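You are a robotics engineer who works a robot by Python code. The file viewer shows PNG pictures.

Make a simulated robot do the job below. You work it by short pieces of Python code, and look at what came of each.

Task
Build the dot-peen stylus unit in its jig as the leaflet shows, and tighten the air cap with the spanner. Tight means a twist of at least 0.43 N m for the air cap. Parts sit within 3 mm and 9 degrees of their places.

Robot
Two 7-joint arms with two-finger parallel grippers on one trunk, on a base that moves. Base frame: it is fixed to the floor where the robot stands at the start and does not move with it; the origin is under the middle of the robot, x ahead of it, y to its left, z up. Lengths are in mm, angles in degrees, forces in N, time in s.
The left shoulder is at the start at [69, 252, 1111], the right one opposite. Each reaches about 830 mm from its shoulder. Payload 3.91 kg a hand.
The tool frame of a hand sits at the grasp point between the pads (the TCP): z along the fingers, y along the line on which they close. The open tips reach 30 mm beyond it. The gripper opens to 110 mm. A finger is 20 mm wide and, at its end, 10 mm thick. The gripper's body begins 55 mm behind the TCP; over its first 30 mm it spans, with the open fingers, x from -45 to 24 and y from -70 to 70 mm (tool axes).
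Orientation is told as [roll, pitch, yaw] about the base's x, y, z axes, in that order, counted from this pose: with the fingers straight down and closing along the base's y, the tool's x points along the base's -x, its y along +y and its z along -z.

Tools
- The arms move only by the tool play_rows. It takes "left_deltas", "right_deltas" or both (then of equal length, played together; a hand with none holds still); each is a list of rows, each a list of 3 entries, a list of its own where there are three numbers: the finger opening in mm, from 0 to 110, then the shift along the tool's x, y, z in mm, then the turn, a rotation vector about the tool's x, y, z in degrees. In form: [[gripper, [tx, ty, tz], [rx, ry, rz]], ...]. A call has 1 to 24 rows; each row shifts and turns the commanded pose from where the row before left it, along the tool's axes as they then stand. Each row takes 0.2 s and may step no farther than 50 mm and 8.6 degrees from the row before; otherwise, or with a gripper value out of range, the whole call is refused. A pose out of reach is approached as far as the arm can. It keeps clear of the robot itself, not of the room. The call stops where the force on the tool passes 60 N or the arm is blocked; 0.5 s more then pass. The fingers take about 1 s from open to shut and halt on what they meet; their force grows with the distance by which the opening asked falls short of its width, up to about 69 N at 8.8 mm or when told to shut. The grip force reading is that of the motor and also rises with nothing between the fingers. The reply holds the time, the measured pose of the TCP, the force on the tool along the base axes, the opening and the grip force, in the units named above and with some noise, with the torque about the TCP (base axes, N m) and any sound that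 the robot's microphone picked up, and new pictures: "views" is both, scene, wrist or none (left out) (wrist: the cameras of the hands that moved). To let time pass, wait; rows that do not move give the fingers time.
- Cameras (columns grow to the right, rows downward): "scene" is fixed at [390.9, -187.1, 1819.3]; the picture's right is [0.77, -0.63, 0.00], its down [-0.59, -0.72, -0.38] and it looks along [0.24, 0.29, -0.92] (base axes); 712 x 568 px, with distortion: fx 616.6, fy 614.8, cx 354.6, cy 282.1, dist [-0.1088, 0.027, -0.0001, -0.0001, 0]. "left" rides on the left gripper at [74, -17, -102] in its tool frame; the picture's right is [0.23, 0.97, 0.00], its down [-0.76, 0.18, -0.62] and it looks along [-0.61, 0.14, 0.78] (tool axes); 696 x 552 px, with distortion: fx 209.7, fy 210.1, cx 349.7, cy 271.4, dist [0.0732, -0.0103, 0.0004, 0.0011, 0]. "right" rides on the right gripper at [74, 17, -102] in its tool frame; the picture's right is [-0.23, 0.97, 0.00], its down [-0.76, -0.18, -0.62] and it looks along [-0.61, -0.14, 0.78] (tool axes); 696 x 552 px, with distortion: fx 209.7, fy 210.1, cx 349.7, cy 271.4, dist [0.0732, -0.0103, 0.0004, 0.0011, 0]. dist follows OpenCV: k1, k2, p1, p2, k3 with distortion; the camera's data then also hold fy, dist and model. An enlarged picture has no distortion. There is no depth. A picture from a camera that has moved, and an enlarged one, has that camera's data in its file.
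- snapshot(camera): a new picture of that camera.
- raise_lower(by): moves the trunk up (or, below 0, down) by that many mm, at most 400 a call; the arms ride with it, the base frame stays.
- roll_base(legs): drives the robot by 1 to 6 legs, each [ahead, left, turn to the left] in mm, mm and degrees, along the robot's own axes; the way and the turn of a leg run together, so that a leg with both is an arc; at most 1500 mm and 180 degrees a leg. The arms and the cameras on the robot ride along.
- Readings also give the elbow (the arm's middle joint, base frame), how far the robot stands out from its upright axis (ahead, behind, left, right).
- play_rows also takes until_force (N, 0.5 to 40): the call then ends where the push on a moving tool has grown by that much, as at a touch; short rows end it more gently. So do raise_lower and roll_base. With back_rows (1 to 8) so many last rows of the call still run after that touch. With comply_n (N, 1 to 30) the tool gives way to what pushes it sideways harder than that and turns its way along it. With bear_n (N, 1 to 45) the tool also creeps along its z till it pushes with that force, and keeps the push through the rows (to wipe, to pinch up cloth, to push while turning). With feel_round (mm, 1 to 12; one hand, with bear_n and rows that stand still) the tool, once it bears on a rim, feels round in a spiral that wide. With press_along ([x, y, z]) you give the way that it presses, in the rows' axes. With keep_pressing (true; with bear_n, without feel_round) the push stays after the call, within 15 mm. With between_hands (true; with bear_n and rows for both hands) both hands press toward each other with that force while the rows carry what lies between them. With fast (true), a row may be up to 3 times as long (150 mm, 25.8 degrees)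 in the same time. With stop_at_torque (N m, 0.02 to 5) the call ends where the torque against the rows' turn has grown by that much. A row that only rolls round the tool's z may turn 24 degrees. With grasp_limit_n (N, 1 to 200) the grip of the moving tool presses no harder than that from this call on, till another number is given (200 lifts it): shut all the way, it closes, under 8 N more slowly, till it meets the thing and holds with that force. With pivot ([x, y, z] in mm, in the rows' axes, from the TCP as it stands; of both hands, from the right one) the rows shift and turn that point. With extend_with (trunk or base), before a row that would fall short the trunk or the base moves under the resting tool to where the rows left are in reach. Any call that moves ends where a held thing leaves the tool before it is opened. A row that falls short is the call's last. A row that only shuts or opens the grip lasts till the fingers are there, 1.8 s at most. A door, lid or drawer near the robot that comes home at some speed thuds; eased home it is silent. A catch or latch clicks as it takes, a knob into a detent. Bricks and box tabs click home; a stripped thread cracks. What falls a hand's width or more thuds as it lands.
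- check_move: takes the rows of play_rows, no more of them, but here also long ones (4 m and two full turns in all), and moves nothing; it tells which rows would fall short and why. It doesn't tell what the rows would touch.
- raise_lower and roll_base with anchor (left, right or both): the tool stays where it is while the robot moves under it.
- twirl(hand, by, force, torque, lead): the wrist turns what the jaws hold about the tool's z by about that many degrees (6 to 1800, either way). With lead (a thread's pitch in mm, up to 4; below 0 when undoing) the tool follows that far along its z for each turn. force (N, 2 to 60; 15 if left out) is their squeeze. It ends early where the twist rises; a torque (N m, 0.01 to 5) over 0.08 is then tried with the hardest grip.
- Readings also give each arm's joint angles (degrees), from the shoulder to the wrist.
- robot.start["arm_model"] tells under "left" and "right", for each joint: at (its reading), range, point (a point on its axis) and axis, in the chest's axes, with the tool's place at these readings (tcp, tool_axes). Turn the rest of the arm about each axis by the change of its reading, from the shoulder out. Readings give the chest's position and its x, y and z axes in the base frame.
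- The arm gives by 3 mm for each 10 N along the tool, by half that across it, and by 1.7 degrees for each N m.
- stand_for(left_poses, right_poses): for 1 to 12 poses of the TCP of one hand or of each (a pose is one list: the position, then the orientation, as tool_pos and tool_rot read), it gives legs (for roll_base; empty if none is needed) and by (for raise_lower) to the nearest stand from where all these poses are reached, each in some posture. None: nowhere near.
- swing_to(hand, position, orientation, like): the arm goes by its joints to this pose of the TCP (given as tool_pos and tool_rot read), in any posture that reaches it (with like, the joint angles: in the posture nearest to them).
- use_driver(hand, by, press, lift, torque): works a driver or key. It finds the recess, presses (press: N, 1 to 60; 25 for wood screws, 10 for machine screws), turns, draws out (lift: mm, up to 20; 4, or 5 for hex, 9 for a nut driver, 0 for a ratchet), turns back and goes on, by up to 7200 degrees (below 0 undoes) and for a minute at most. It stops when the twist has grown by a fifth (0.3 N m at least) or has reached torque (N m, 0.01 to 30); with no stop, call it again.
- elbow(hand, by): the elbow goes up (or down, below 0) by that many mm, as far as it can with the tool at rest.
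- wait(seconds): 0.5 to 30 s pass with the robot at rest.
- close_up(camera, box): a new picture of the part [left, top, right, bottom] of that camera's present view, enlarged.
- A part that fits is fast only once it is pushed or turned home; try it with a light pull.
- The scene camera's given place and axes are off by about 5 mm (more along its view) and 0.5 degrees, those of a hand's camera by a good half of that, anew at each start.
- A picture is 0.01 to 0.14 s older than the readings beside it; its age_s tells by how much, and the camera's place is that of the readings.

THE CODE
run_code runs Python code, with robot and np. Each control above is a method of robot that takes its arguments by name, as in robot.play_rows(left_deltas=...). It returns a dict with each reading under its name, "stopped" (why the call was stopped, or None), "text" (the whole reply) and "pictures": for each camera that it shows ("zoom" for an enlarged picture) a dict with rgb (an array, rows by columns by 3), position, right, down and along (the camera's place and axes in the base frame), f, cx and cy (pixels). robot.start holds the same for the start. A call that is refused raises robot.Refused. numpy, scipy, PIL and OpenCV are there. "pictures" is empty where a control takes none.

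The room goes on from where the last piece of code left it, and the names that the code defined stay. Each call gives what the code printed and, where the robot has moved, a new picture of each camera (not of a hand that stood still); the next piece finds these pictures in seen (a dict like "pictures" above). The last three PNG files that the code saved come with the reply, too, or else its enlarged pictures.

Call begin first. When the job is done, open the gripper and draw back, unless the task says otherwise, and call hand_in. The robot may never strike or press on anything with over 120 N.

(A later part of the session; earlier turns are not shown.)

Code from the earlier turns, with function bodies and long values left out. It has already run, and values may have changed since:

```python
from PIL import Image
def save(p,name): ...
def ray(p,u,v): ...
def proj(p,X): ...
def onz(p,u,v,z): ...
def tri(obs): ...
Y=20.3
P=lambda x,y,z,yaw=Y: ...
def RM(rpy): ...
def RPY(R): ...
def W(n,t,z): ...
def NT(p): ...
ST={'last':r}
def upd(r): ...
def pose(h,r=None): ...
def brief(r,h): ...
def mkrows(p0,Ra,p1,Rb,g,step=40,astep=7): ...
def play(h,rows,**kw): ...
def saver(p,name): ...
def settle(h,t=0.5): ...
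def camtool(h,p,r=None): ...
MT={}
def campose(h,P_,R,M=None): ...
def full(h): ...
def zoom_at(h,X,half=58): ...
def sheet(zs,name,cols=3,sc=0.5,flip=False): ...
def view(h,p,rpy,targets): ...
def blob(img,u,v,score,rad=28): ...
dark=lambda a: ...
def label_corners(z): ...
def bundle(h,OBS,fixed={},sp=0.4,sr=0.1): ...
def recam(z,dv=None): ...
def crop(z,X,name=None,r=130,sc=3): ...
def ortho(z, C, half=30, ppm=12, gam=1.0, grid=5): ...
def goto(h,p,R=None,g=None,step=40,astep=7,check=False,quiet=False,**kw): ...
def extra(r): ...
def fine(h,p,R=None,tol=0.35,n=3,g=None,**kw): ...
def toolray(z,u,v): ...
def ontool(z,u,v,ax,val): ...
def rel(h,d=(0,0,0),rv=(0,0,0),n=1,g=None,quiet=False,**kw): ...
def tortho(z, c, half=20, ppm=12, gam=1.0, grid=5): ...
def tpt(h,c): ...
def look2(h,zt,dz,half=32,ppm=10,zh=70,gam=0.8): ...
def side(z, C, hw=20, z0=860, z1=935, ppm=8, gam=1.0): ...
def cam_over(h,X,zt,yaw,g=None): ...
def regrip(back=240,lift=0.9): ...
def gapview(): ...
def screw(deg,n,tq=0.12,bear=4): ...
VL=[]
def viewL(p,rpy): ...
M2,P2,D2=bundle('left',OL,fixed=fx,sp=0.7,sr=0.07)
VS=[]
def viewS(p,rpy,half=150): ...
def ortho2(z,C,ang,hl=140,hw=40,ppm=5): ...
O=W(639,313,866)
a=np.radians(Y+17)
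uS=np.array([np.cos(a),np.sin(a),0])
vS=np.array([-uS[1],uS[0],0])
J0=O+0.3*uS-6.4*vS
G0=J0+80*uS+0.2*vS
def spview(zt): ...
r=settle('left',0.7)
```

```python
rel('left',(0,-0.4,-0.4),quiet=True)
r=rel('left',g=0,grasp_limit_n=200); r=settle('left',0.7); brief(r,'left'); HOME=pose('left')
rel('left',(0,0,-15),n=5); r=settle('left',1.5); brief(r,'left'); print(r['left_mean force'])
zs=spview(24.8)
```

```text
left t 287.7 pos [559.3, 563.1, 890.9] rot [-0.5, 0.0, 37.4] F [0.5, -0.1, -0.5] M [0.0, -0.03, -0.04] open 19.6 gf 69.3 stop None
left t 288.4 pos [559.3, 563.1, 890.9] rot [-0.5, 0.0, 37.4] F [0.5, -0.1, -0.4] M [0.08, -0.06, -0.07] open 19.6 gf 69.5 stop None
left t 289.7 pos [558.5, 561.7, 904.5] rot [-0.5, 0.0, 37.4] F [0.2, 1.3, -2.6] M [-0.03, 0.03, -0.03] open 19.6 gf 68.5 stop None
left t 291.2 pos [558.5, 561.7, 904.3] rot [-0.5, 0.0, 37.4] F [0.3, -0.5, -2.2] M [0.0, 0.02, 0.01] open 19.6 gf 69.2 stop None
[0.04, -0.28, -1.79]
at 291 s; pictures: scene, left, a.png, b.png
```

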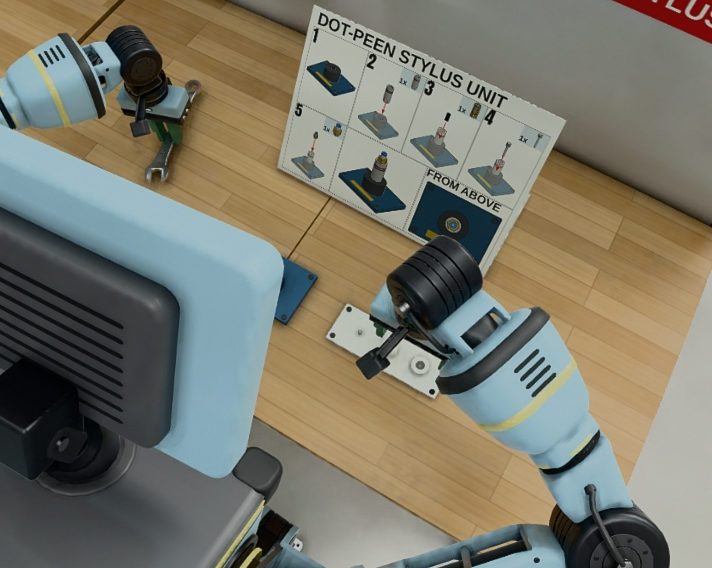

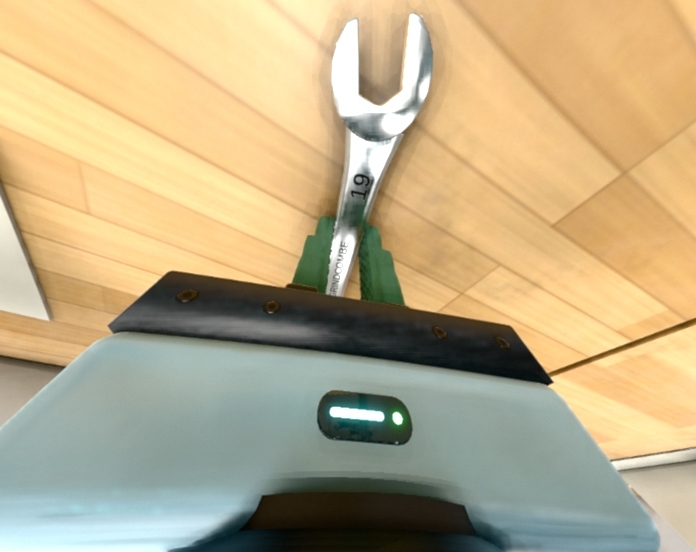

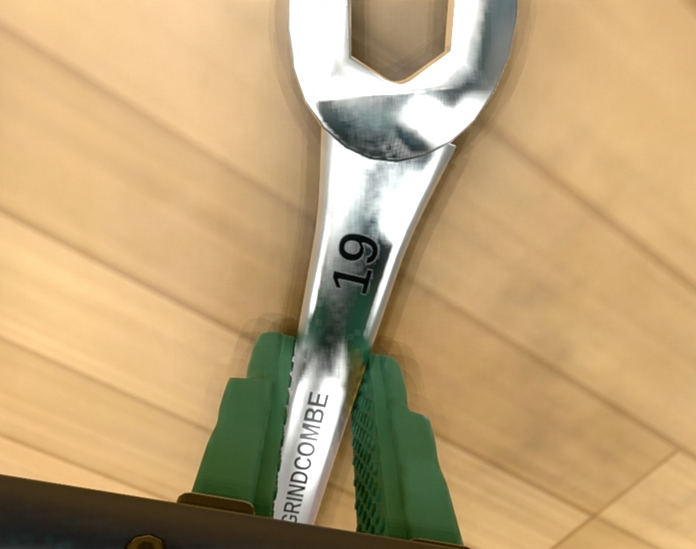

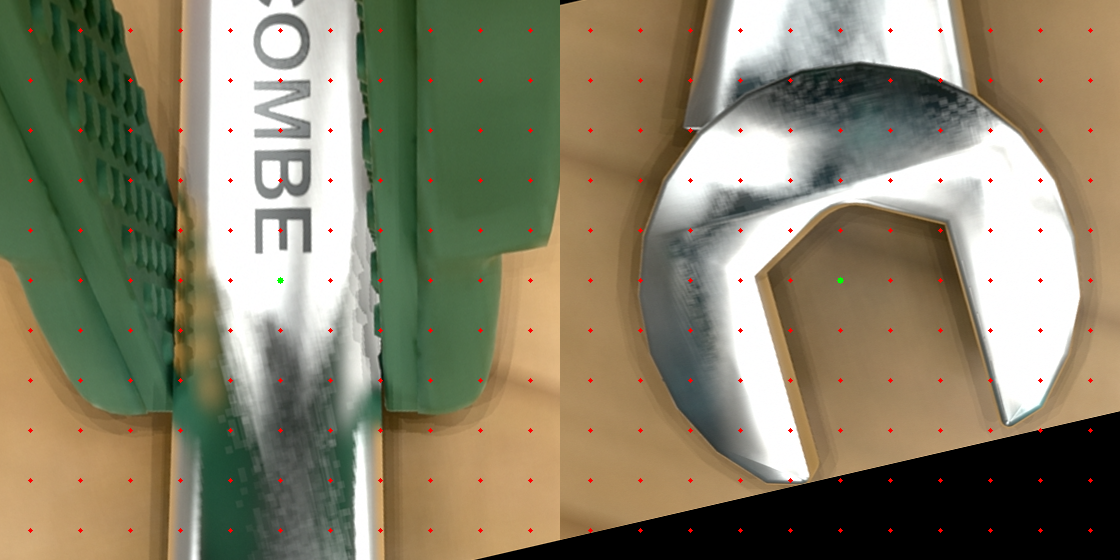

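```python
JC=np.array([83.0,-2.84,27.6]); MD=np.array([0.965,-0.26,0])
HEX=W(573.6,15.8,962.8)
sheet([ortho(recam(VL[i],D2[i]),HEX,half=16,ppm=14) for i in (1,2,3)],'a.png',sc=1,cols=3)
goto('left',pose('left')[0]*[1,1,0]+[0,0,1030],None,step=20)
def lookat(h,X,rpy,dist,uv=(350,170)):
    R=RM(rpy); A=R@MT[h][1]; d=A@np.array([(uv[0]-349.7)/209.7,(uv[1]-271.4)/210,1]); d/=np.linalg.norm(d)
    cam=X-dist*d; return cam-R@MT[h][0],cam
p,cam=lookat('right',HEX,[0,-55,Y+60],240); print(NT(p),NT(cam))
goto('right',p,[0,-55,Y+60],check=True)
```

```text
left t 293.0 pos [558.4, 560.6, 1031.5] rot [-0.5, 0.1, 37.4] F [0.4, 0.5, -1.7] M [0.01, 0.04, 0.01] open 19.6 gf 68.6 stop None
[ 533.1335  -66.5925 1057.9519] [ 453.1468 -170.3507 1054.6636]
every row is in reach
at 293 s; pictures: scene, left, a.png
```

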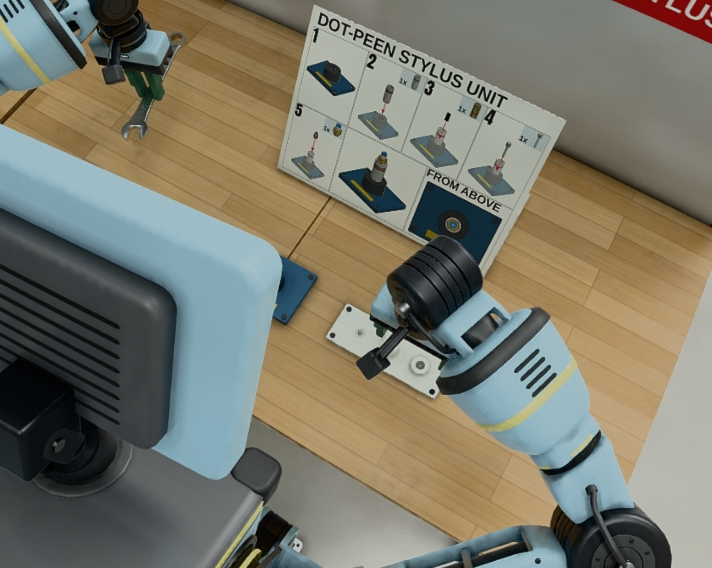

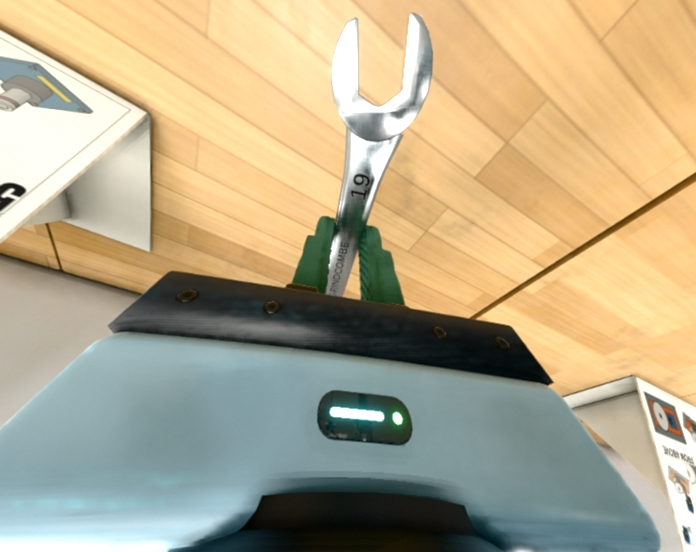

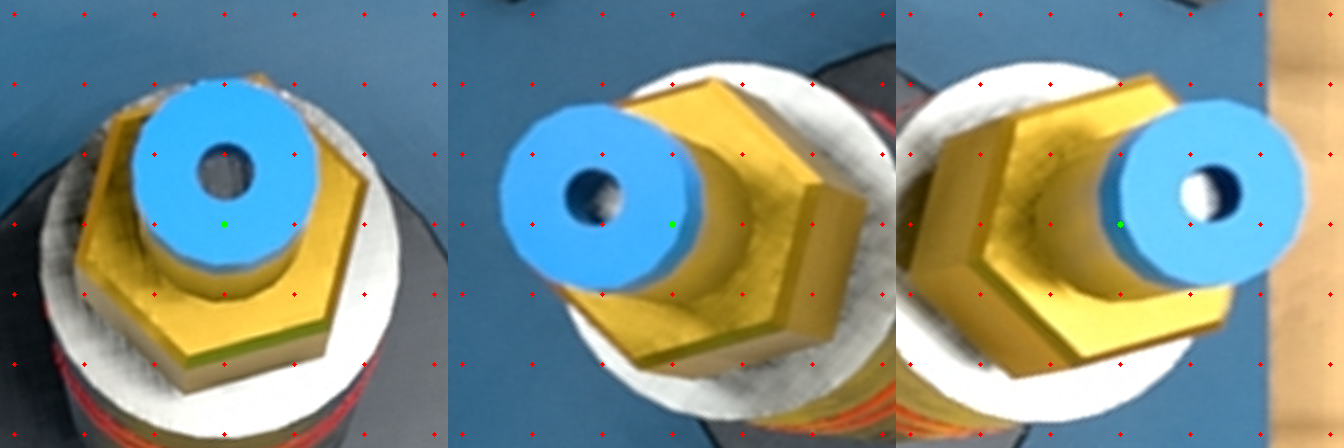

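```python
p,cam=lookat('right',HEX,[0,-58,Y+55],290,(350,195)); print(NT(p),NT(cam))
goto('right',p,[0,-58,Y+55],check=True)
r=goto('right',p,[0,-58,Y+55],g=110); print(r['right_joint angles'],r['right_elbow'])
TH=110.9
def jawpose(c,th,zmid,back=0):
    R=RM([0,0,th]); q=np.array([c[0],c[1],zmid])-R@(JC+back*MD); return q,R
q,R=jawpose(HEX,TH,1010,30); print(NT(q))
goto('left',W(600,240,1040),[0,0,75],check=True)
goto('left',W(600,240,1040),[0,0,75],step=25,astep=5)
goto('left',q,R,check=True)
```

```text
[ 484.6626 -106.7053 1042.2812] [ 396.1379 -202.8107 1032.2016]
right hand would fall short: row 9, 10, 11, 12 (row 9: joint 4 at its end (1 is at the shoulder); short by 13.0 mm and 6.0 degrees; the last pose is in reach with the trunk moved by 100.0 mm; with extend_with the robot looks for a place from which the rows are in reach)
right t 295.0 pos [528.9, 26.9, 1056.1] rot [8.3, -37.3, 51.3] F [0.6, -0.5, -0.1] M [-0.03, -0.01, -0.01] open 110.0 gf 0.1 stop None
  >> right hand out of reach, approached as far as the arm can: row 8 (row 8: joint 4 at its end (1 is at the shoulder); short by 4.0 mm and 2.0 degrees)
[123.9, 52.5, -73.2, 143.6, -100.1, 74.6, -118.3] [576.8, -367.4, 1143.3]
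[ 561.7883  127.6324 1037.6   ]
every row is in reach
left t 297.0 pos [478.1, 434.0, 1038.9] rot [-0.3, -0.2, 74.7] F [0.3, 0.2, -1.1] M [-0.03, -0.01, -0.01] open 19.6 gf 69.3 stop None
every row is in reach
at 297 s; pictures: scene, right, left
```

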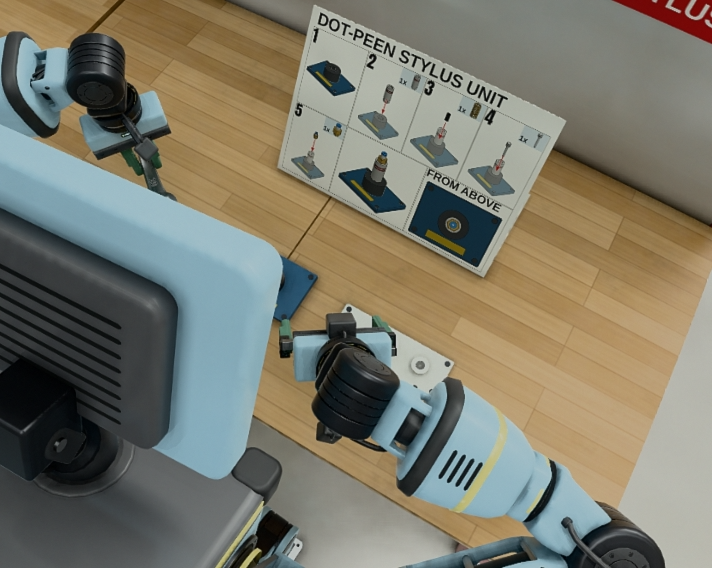

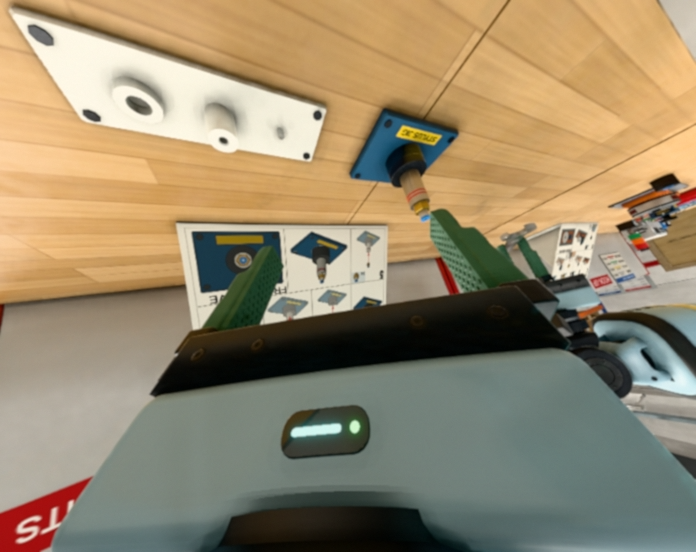

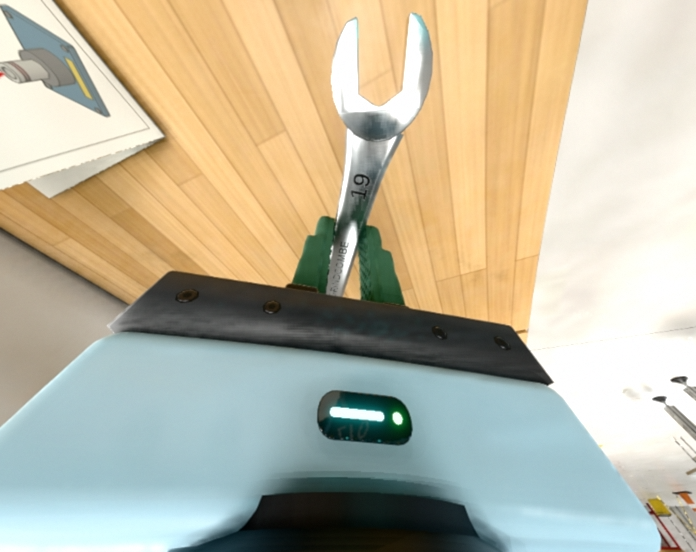

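```python
for rpy,dist in (([0,-50,Y+75],280),([10,-50,Y+65],280),([15,-45,Y+60],280),([20,-45,Y+60],270)):
    p,cam=lookat('right',HEX,rpy,dist,(350,205)); print(rpy,NT(p),NT(cam)); goto('right',p,rpy,check=True)
```

```text
[0, -50, 95.3] [ 534.7404 -112.0141 1047.8699] [ 484.3875 -232.7385 1055.9114]
every row is in reach
[10, -50, 85.3] [ 538.4214 -113.7535 1046.8343] [ 484.0887 -232.674  1055.7968]
every row is in reach
[15, -45, 80.3] [ 543.7417 -108.5595 1056.2163] [ 488.0552 -225.4973 1076.1919]
every row is in reach
[20, -45, 80.3] [ 558.7784 -103.9469 1049.6444] [ 511.4728 -224.6669 1068.705 ]
every row is in reach
at 297 s; pictures: scene
```

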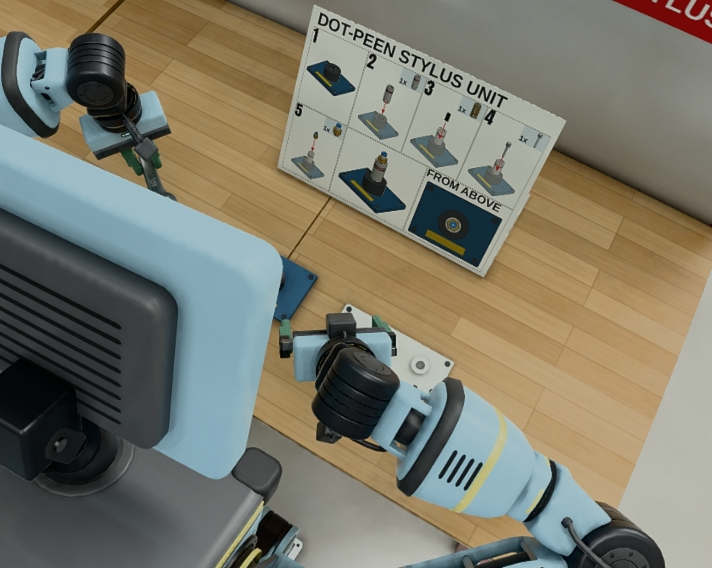

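```python
rpy=[10,-50,Y+65]; p,cam=lookat('right',HEX,rpy,290,(350,235)); print(NT(p),NT(cam))
goto('right',p,rpy,step=20,astep=5)
q,R=jawpose(HEX,TH,1010,30); goto('left',q,R,step=20,astep=4)
q,R=jawpose(HEX,TH,990,0); goto('left',q,R,step=10); r=settle('left',1.2); brief(r,'left'); print(r['left_joint angles'],r['left_mean force'])
def jawview(zj=24.8):
    P_=pose('left')[0]; z=zoom_at('left',tpt('left',(84,-3,zj+5)),half=95)
    sheet([tortho(z,(83,-3,zj),half=25,ppm=12),tortho(z,(83,-3,P_[2]-962.8),half=25,ppm=12)],'b.png',sc=1,cols=2)
    zr=zoom_at('right',HEX,half=58); saver(zr,'a.png'); return z,zr
zl,zr=jawview()
```

```text
[ 520.8585 -127.9241 1014.2772] [ 466.5258 -246.8446 1023.2396]
right t 299.8 pos [532.4, 61.1, 1014.2] rot [9.9, -50.0, 84.9] F [0.1, -0.4, 0.5] M [-0.02, 0.01, 0.02] open 110.0 gf 0.1 stop None
left t 302.3 pos [481.7, 312.9, 1036.7] rot [0.3, -0.4, 111.1] F [0.2, -0.1, -1.8] M [-0.04, 0.0, -0.02] open 19.6 gf 68.9 stop None
left t 303.4 pos [503.9, 290.2, 1018.7] rot [0.0, 0.2, 111.0] F [-0.5, -0.9, -2.2] M [-0.03, -0.02, -0.02] open 19.6 gf 69.3 stop None
left t 304.6 pos [503.7, 290.4, 1018.9] rot [0.0, 0.2, 110.9] F [0.4, -0.1, -2.7] M [-0.06, -0.02, 0.01] open 19.6 gf 68.9 stop None
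[140.4, 36.1, -99.2, 109.9, 107.5, -87.6, 162.1] [0.12, 0.32, -1.47]
at 305 s; pictures: scene, right, left, b.png, a.png
```

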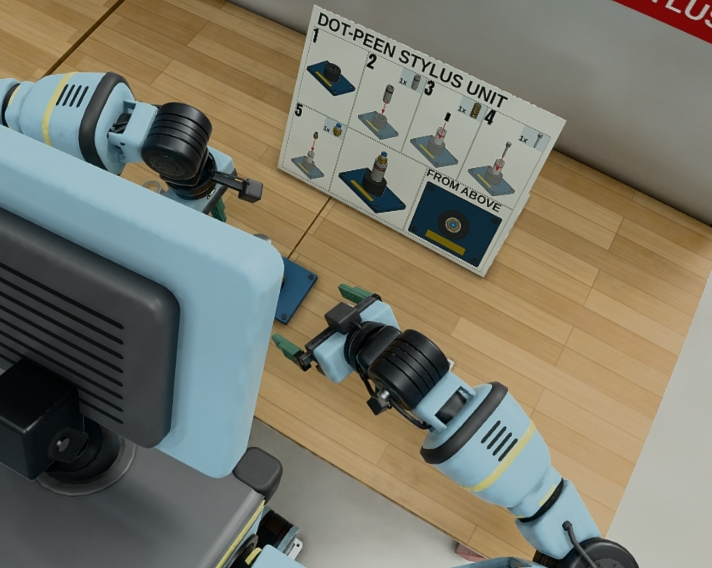

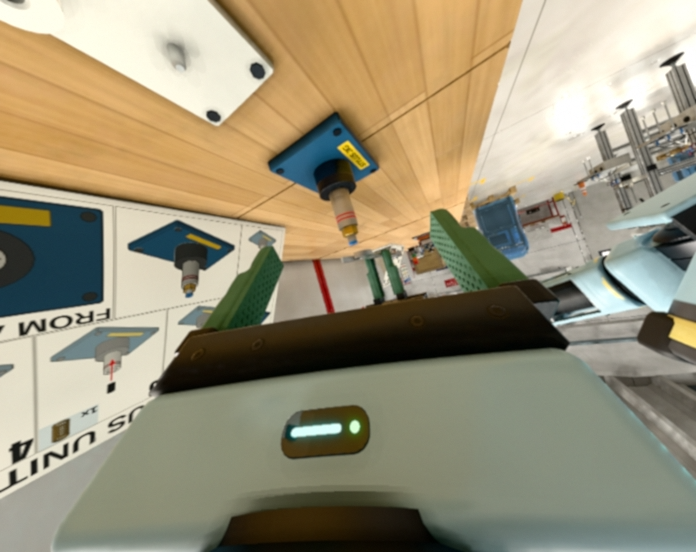

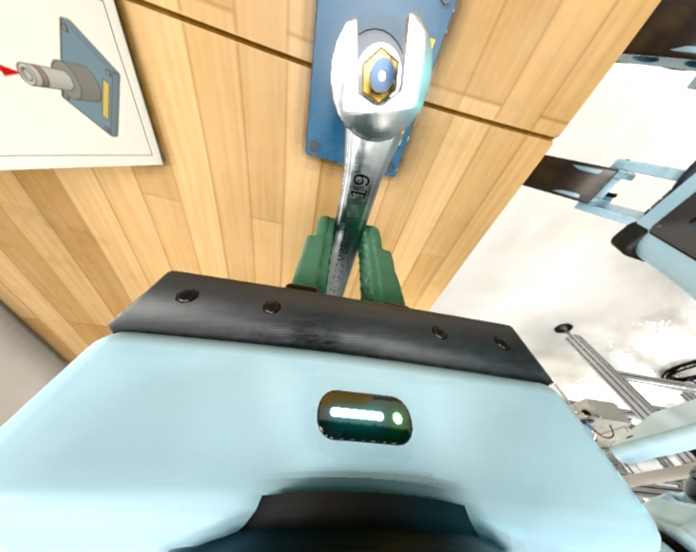

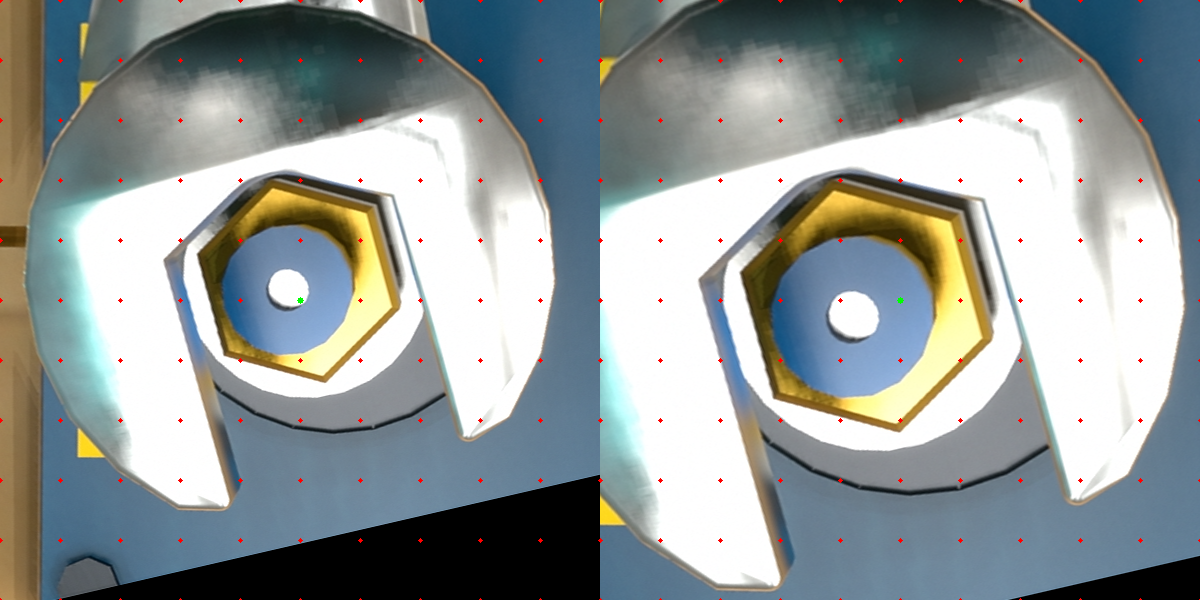

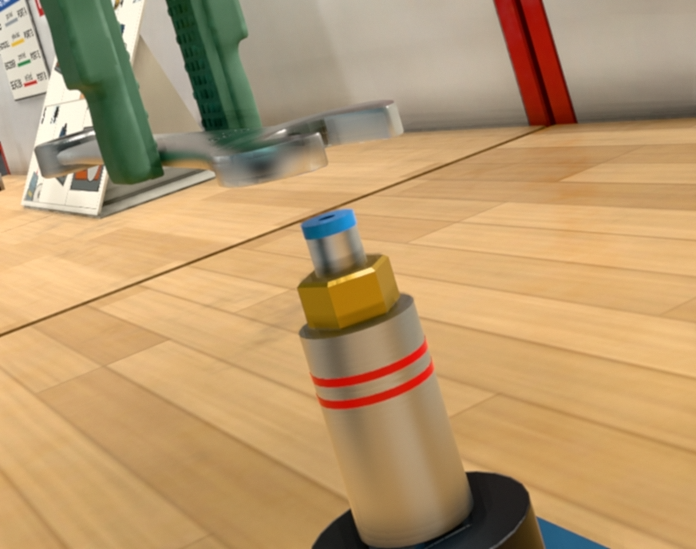

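```python
rel('left',(-20.8,8.2,0),n=3)
rel('left',(0,0,pose('left')[0][2]-986.0),n=12,until_force=3); r=settle('left',1.0); brief(r,'left')
def jawview(zj=24.8,cx=88):
    P_=pose('left')[0]; z=zoom_at('left',tpt('left',(cx,-3,zj)),half=110)
    sheet([tortho(z,(cx,-3,zj),half=25,ppm=12)],'b.png',sc=1,cols=1)
    zr=zoom_at('right',HEX,half=58); saver(zr,'a.png')
    Image.fromarray(side(zr,HEX,hw=35,z0=940,z1=985,ppm=12)).save('c.png'); return z,zr
zl,zr=jawview()
```

```text
left t 305.6 pos [489.3, 307.5, 1018.4] rot [-0.1, 0.2, 111.0] F [-0.3, 1.0, -0.4] M [-0.02, 0.0, -0.02] open 19.6 gf 69.3 stop None
left t 308.4 pos [487.8, 308.0, 986.3] rot [0.0, 0.2, 111.0] F [-0.4, -0.3, -1.5] M [0.0, 0.01, 0.0] open 19.6 gf 69.4 stop None
left t 309.4 pos [487.8, 307.8, 986.4] rot [0.0, 0.2, 110.9] F [-0.6, 0.0, -1.8] M [-0.02, 0.0, -0.02] open 19.6 gf 69.1 stop None
at 309 s; pictures: scene, left, b.png, a.png, c.png
```

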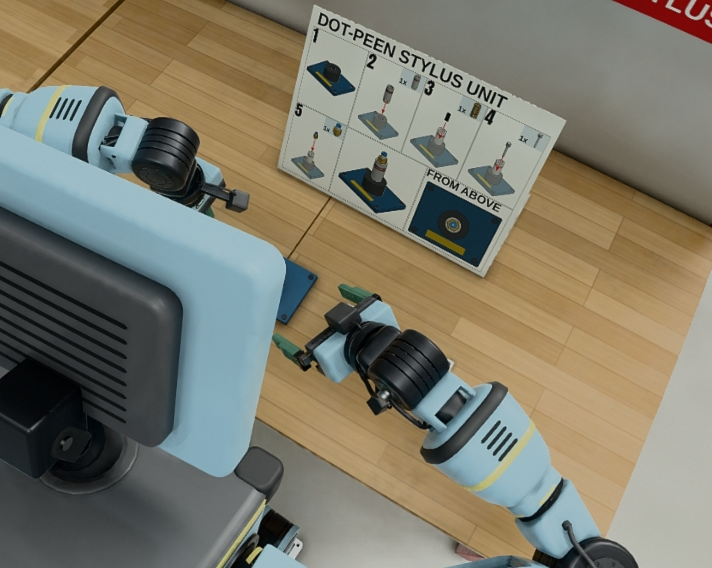

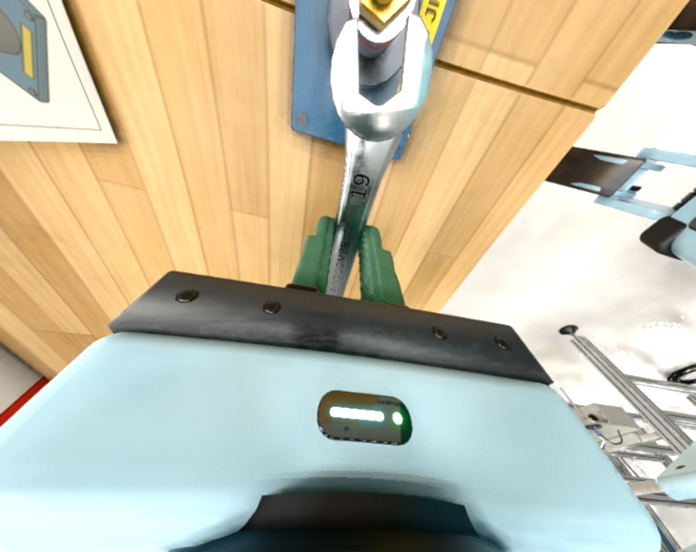

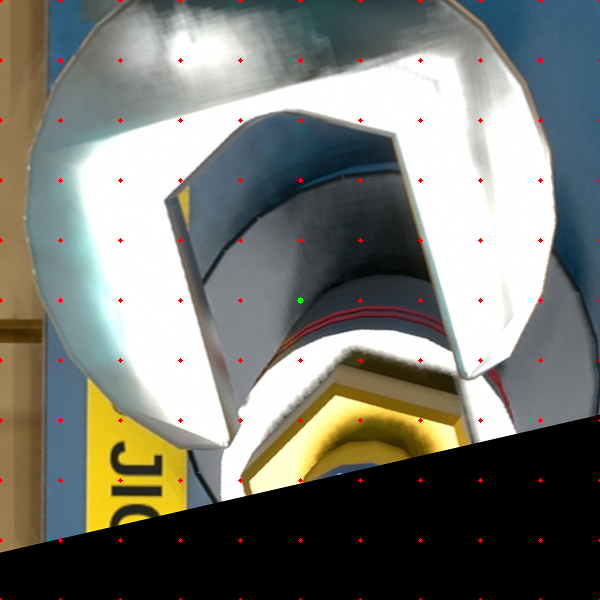

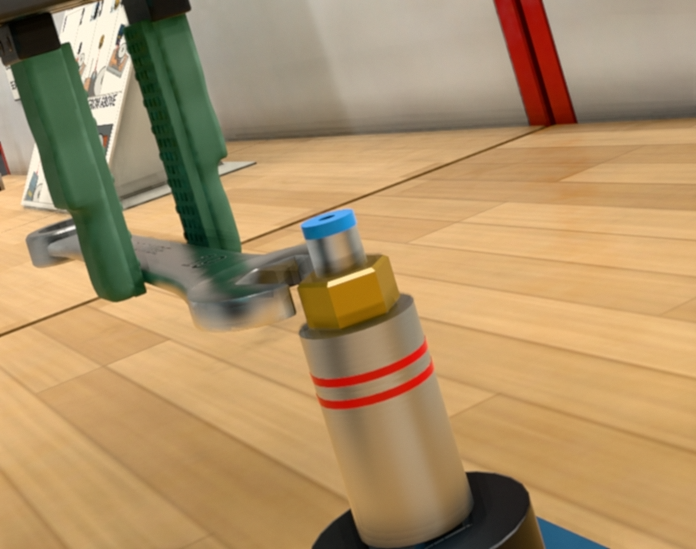

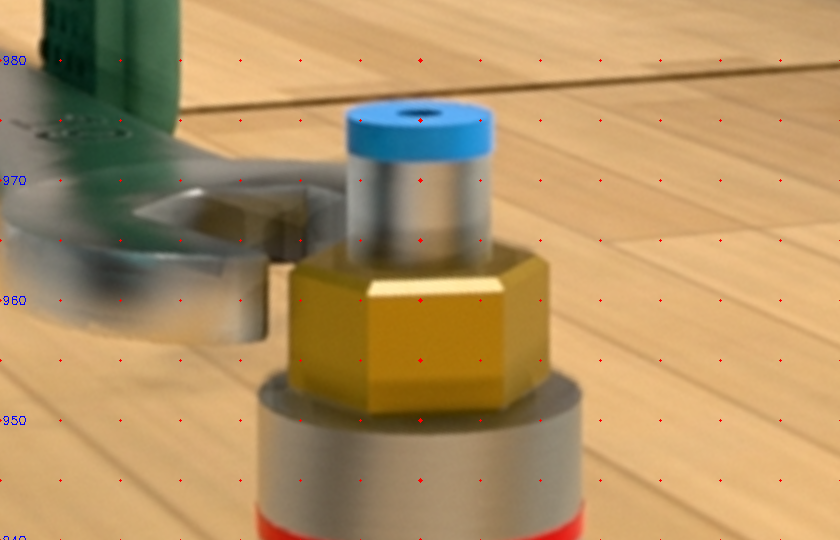

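```python
rel('left',(0,0,1.5),quiet=True)
def wrench(h='left',n=4):
    F=[];Mo=[]
    for i in range(n):
        r=settle(h,0.5); F.append(r[h+'_mean force']); Mo.append(r[h+'_moment'])
    return np.mean(F,0),np.mean(Mo,0)
F0,M0=wrench(n=8); print('tare',F0,M0)
r=rel('left',MD*12,n=8,until_force=4); r=settle('left',0.7); brief(r,'left')
zl,zr=jawview()
```

```text
tare [-0.095  -0.0388 -1.7363] [-0.0187 -0.0025  0.0013]
left t 315.9 pos [495.1, 298.4, 983.6] rot [0.0, 0.2, 110.9] F [-0.9, -0.9, -1.8] M [-0.06, 0.01, 0.0] open 19.6 gf 68.7 stop None
left t 316.7 pos [495.0, 298.5, 984.0] rot [0.0, 0.2, 110.9] F [0.0, 0.7, -1.5] M [0.02, 0.04, -0.04] open 19.6 gf 69.3 stop None
at 317 s; pictures: scene, left, b.png, a.png, c.png
```

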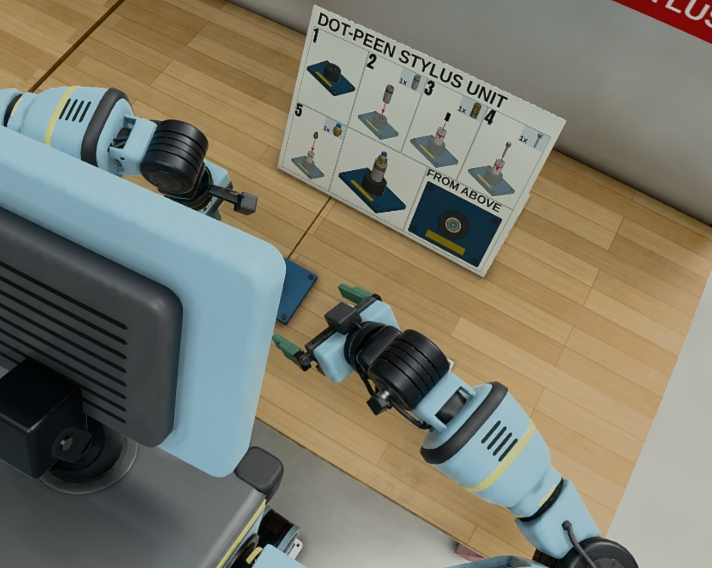

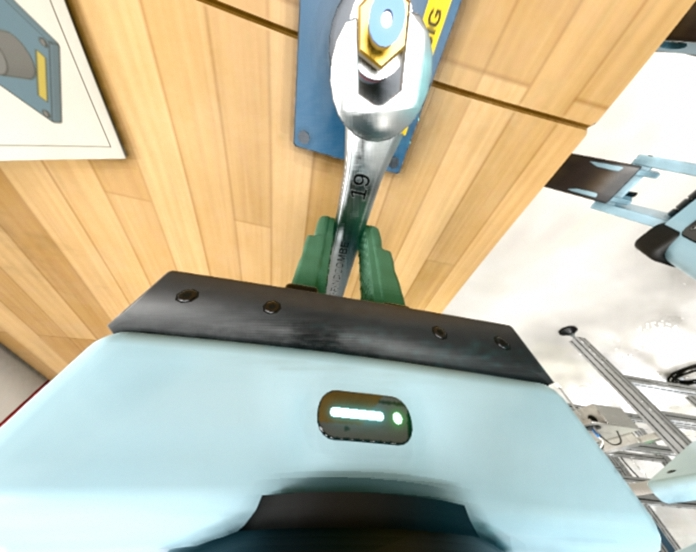

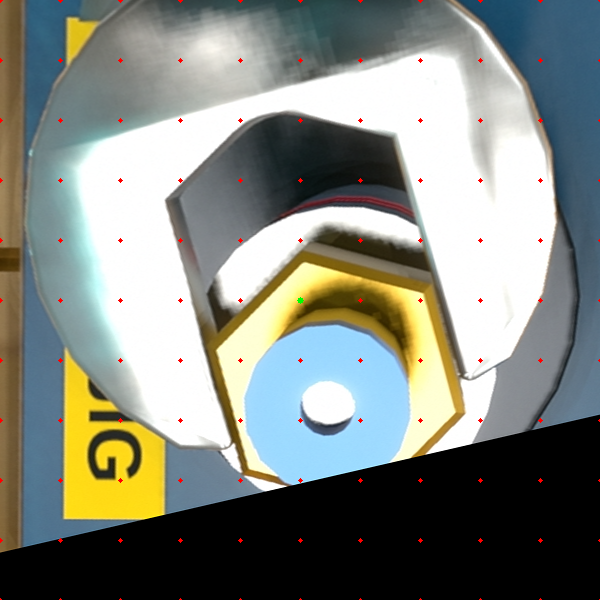

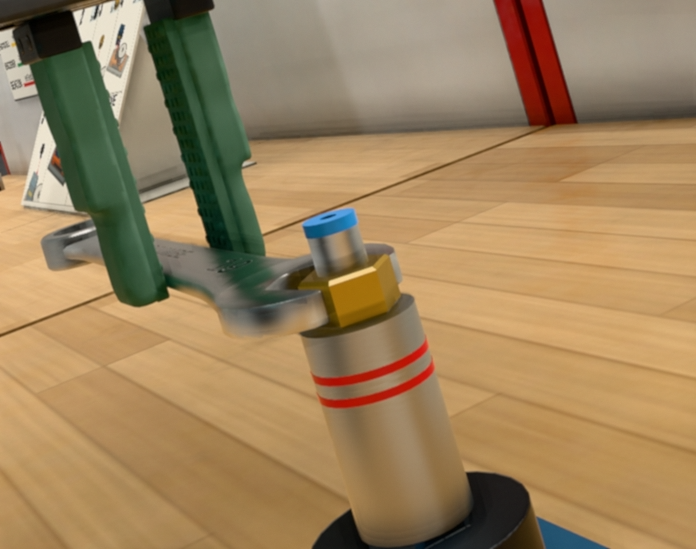

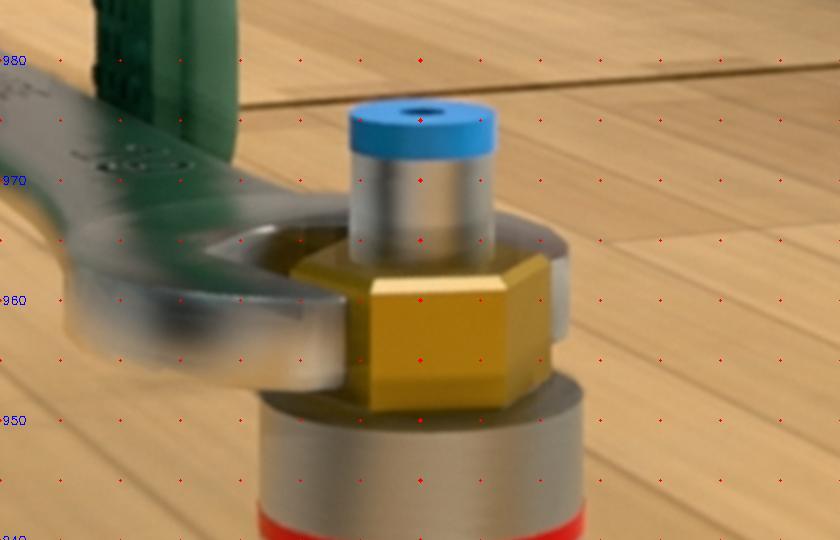

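```python
r=rel('left',MD*10.6,n=10,until_force=4); r=settle('left',0.7); brief(r,'left')
F,Mo=wrench(n=3); print(F-F0,Mo-M0)
zl,zr=jawview(cx=84)
```

```text
left t 319.2 pos [500.9, 288.4, 985.3] rot [0.0, 0.2, 110.9] F [-0.2, 0.1, -1.6] M [-0.06, -0.03, -0.04] open 19.6 gf 69.3 stop None
left t 319.9 pos [500.9, 288.3, 985.1] rot [0.0, 0.2, 110.9] F [-0.4, -0.3, -3.4] M [0.01, 0.02, 0.01] open 19.6 gf 68.6 stop None
[-0.0183 -0.1279  0.0229] [ 0.0054 -0.0075 -0.0312]
at 321 s; pictures: scene, left, b.png, a.png, c.png
```

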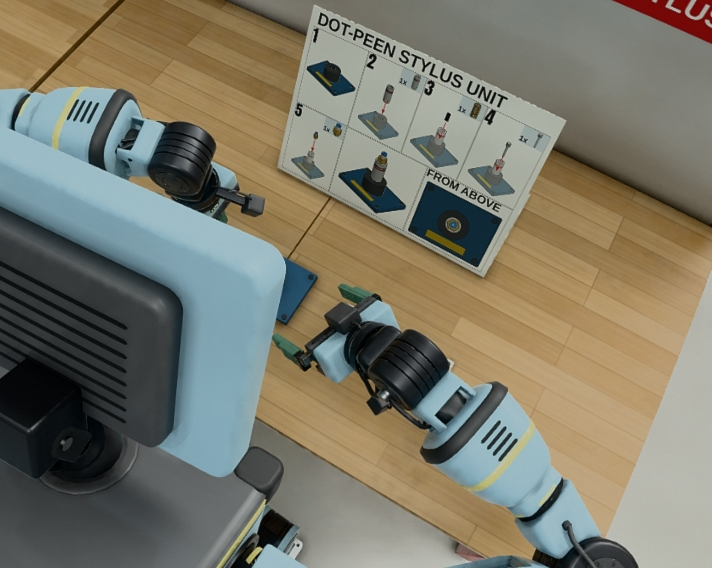

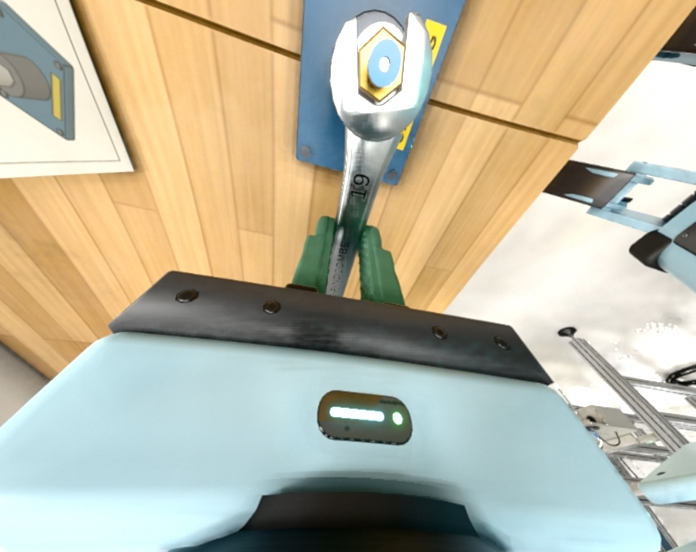

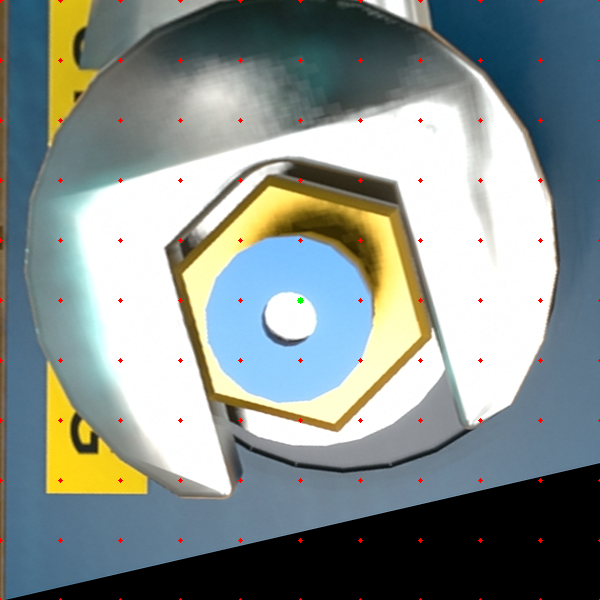

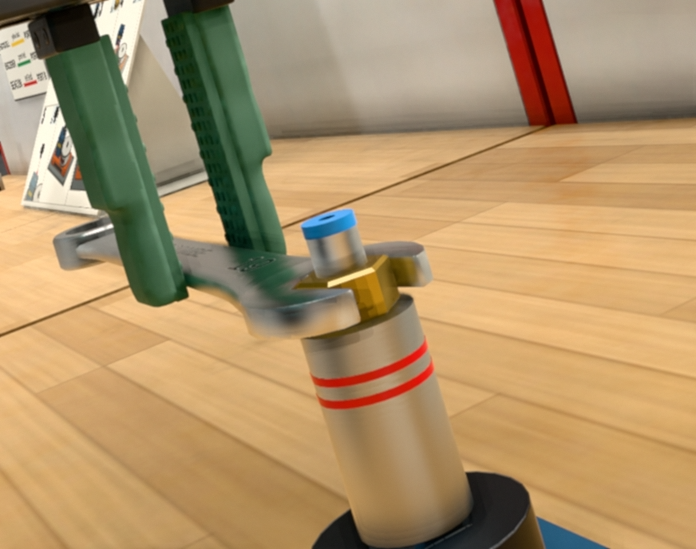

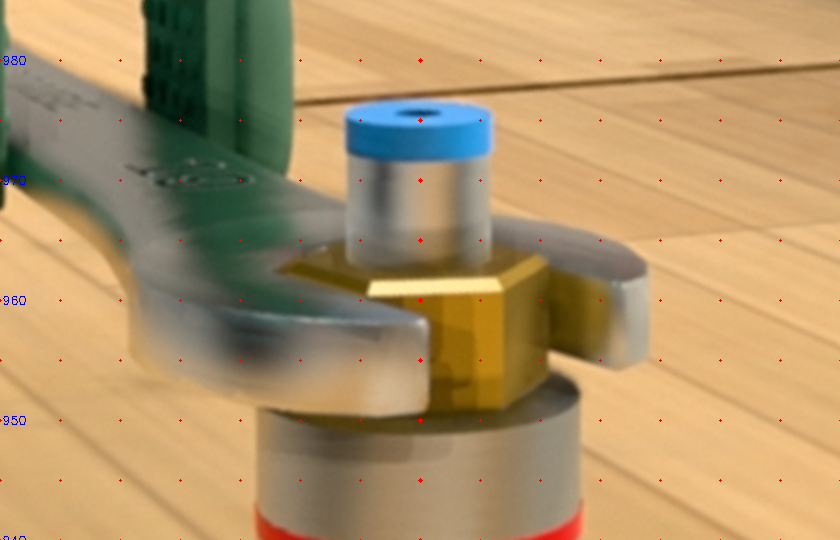

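```python
rel('left',MD*0.6+np.array([0,0,-0.5]),quiet=True)
PIV=np.array([83.6,-3.05,27.0])
LOG=[]
def twist(n=3):
    F,Mo=wrench(n=n); F=F-F0; Mo=Mo-M0; P_,R=pose('left'); arm=-(R@PIV)/1000
    T=Mo[2]+np.cross(arm,F)[2]; yaw=RPY(R)[2]; LOG.append((yaw,T))
    print('yaw %.1f twist %.3f'%(yaw,T),'F tool',(R.T@F).round(1),'M',Mo.round(2),'open',ST['last']['left_opening']); return T
twist()
for i in range(6):
    r=rel('left',(0,0,0),(0,0,2.5),n=3,pivot=PIV.tolist(),quiet=True)
    T=twist()
    if T>0.3 or r['stopped']: break
zl,zr=jawview(cx=84)
```

```text
yaw 110.9 twist -0.010 F tool [ 0.  0. -0.] M [ 0.02  0.   -0.01] open 19.6
yaw 108.4 twist 0.073 F tool [0.8 1.5 0.4] M [-0.01  0.09 -0.05] open 19.6
yaw 106.2 twist 0.341 F tool [0.4 3.1 1.4] M [0.04 0.12 0.08] open 19.6
at 328 s; pictures: scene, left, b.png, a.png, c.png
```

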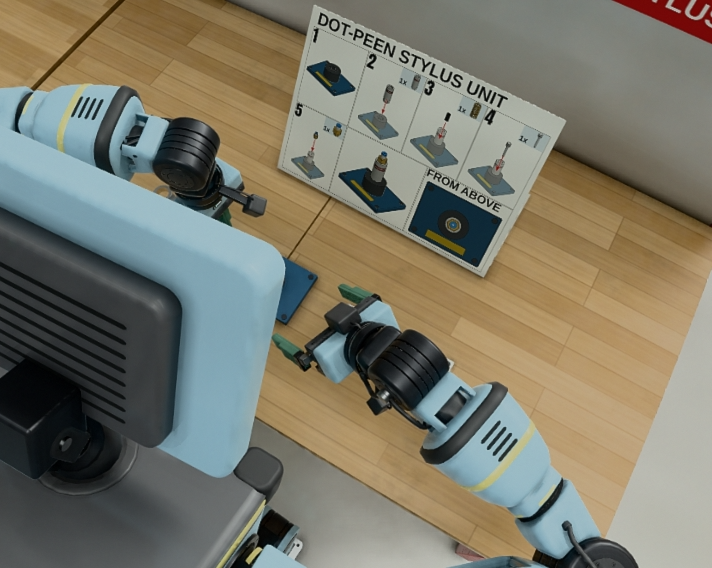

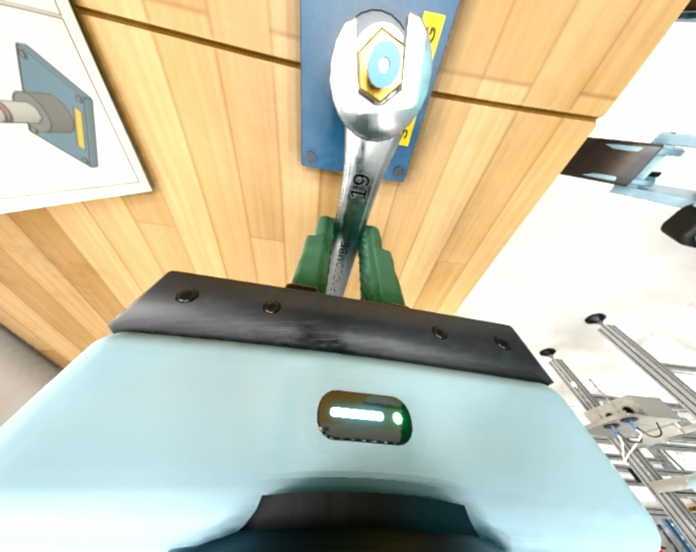

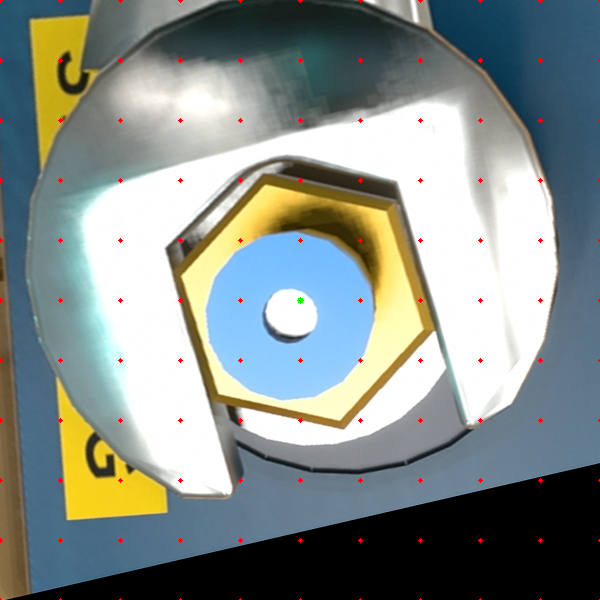

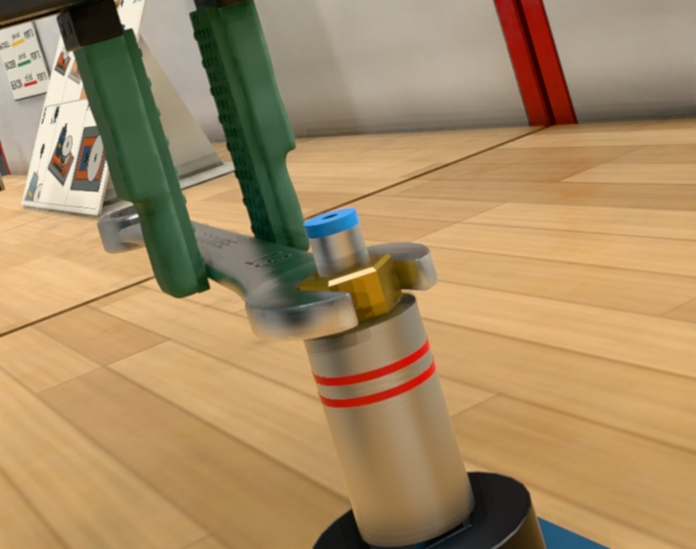

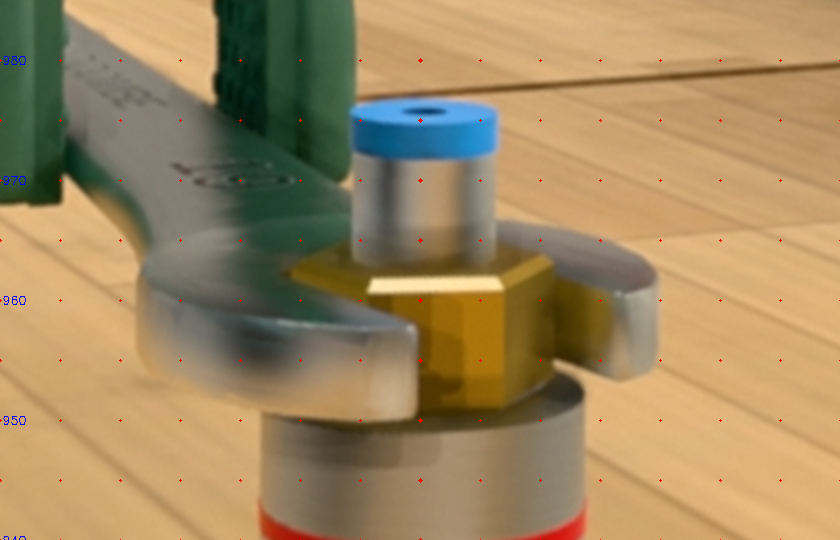

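```python
ZZ=[zl]
for i in range(10):
    r=rel('left',(0,0,0),(0,0,0.8),n=2,pivot=PIV.tolist(),quiet=True)
    T=twist(4); ZZ.append(zoom_at('left',tpt('left',(84,-3,24.8)),half=110))
    if T>0.54 or r['stopped']: break
zl,zr=jawview(cx=84)
def wortho(z):
    c=z['tp']+z['tR']@PIV; return ortho(z,np.array([c[0],c[1],962.8]),half=16,ppm=16)
sheet([wortho(ZZ[0]),wortho(ZZ[-1])],'b.png',sc=1,cols=2)
```

```text
yaw 105.4 twist 0.337 F tool [0.  3.8 0.4] M [0.01 0.11 0.02] open 19.6
yaw 104.9 twist 0.405 F tool [0.2 3.5 0.4] M [0.02 0.05 0.11] open 19.6
yaw 104.2 twist 0.382 F tool [-0.3  3.3 -1. ] M [-0.12  0.11  0.11] open 19.6
yaw 103.2 twist 0.441 F tool [1.4 4.2 0.2] M [-0.    0.05  0.09] open 19.6
yaw 102.4 twist 0.504 F tool [1.2 4.4 0.9] M [0.04 0.11 0.14] open 19.6
yaw 101.7 twist 0.493 F tool [1.4 3.7 0.6] M [0.02 0.02 0.18] open 19.6
yaw 101.0 twist 0.516 F tool [0.4 3.6 0.4] M [0.   0.17 0.22] open 19.6
yaw 99.9 twist 0.548 F tool [1.  5.  0.2] M [-0.03  0.1   0.13] open 19.6
at 350 s; pictures: scene, left, a.png, c.png, b.png
```

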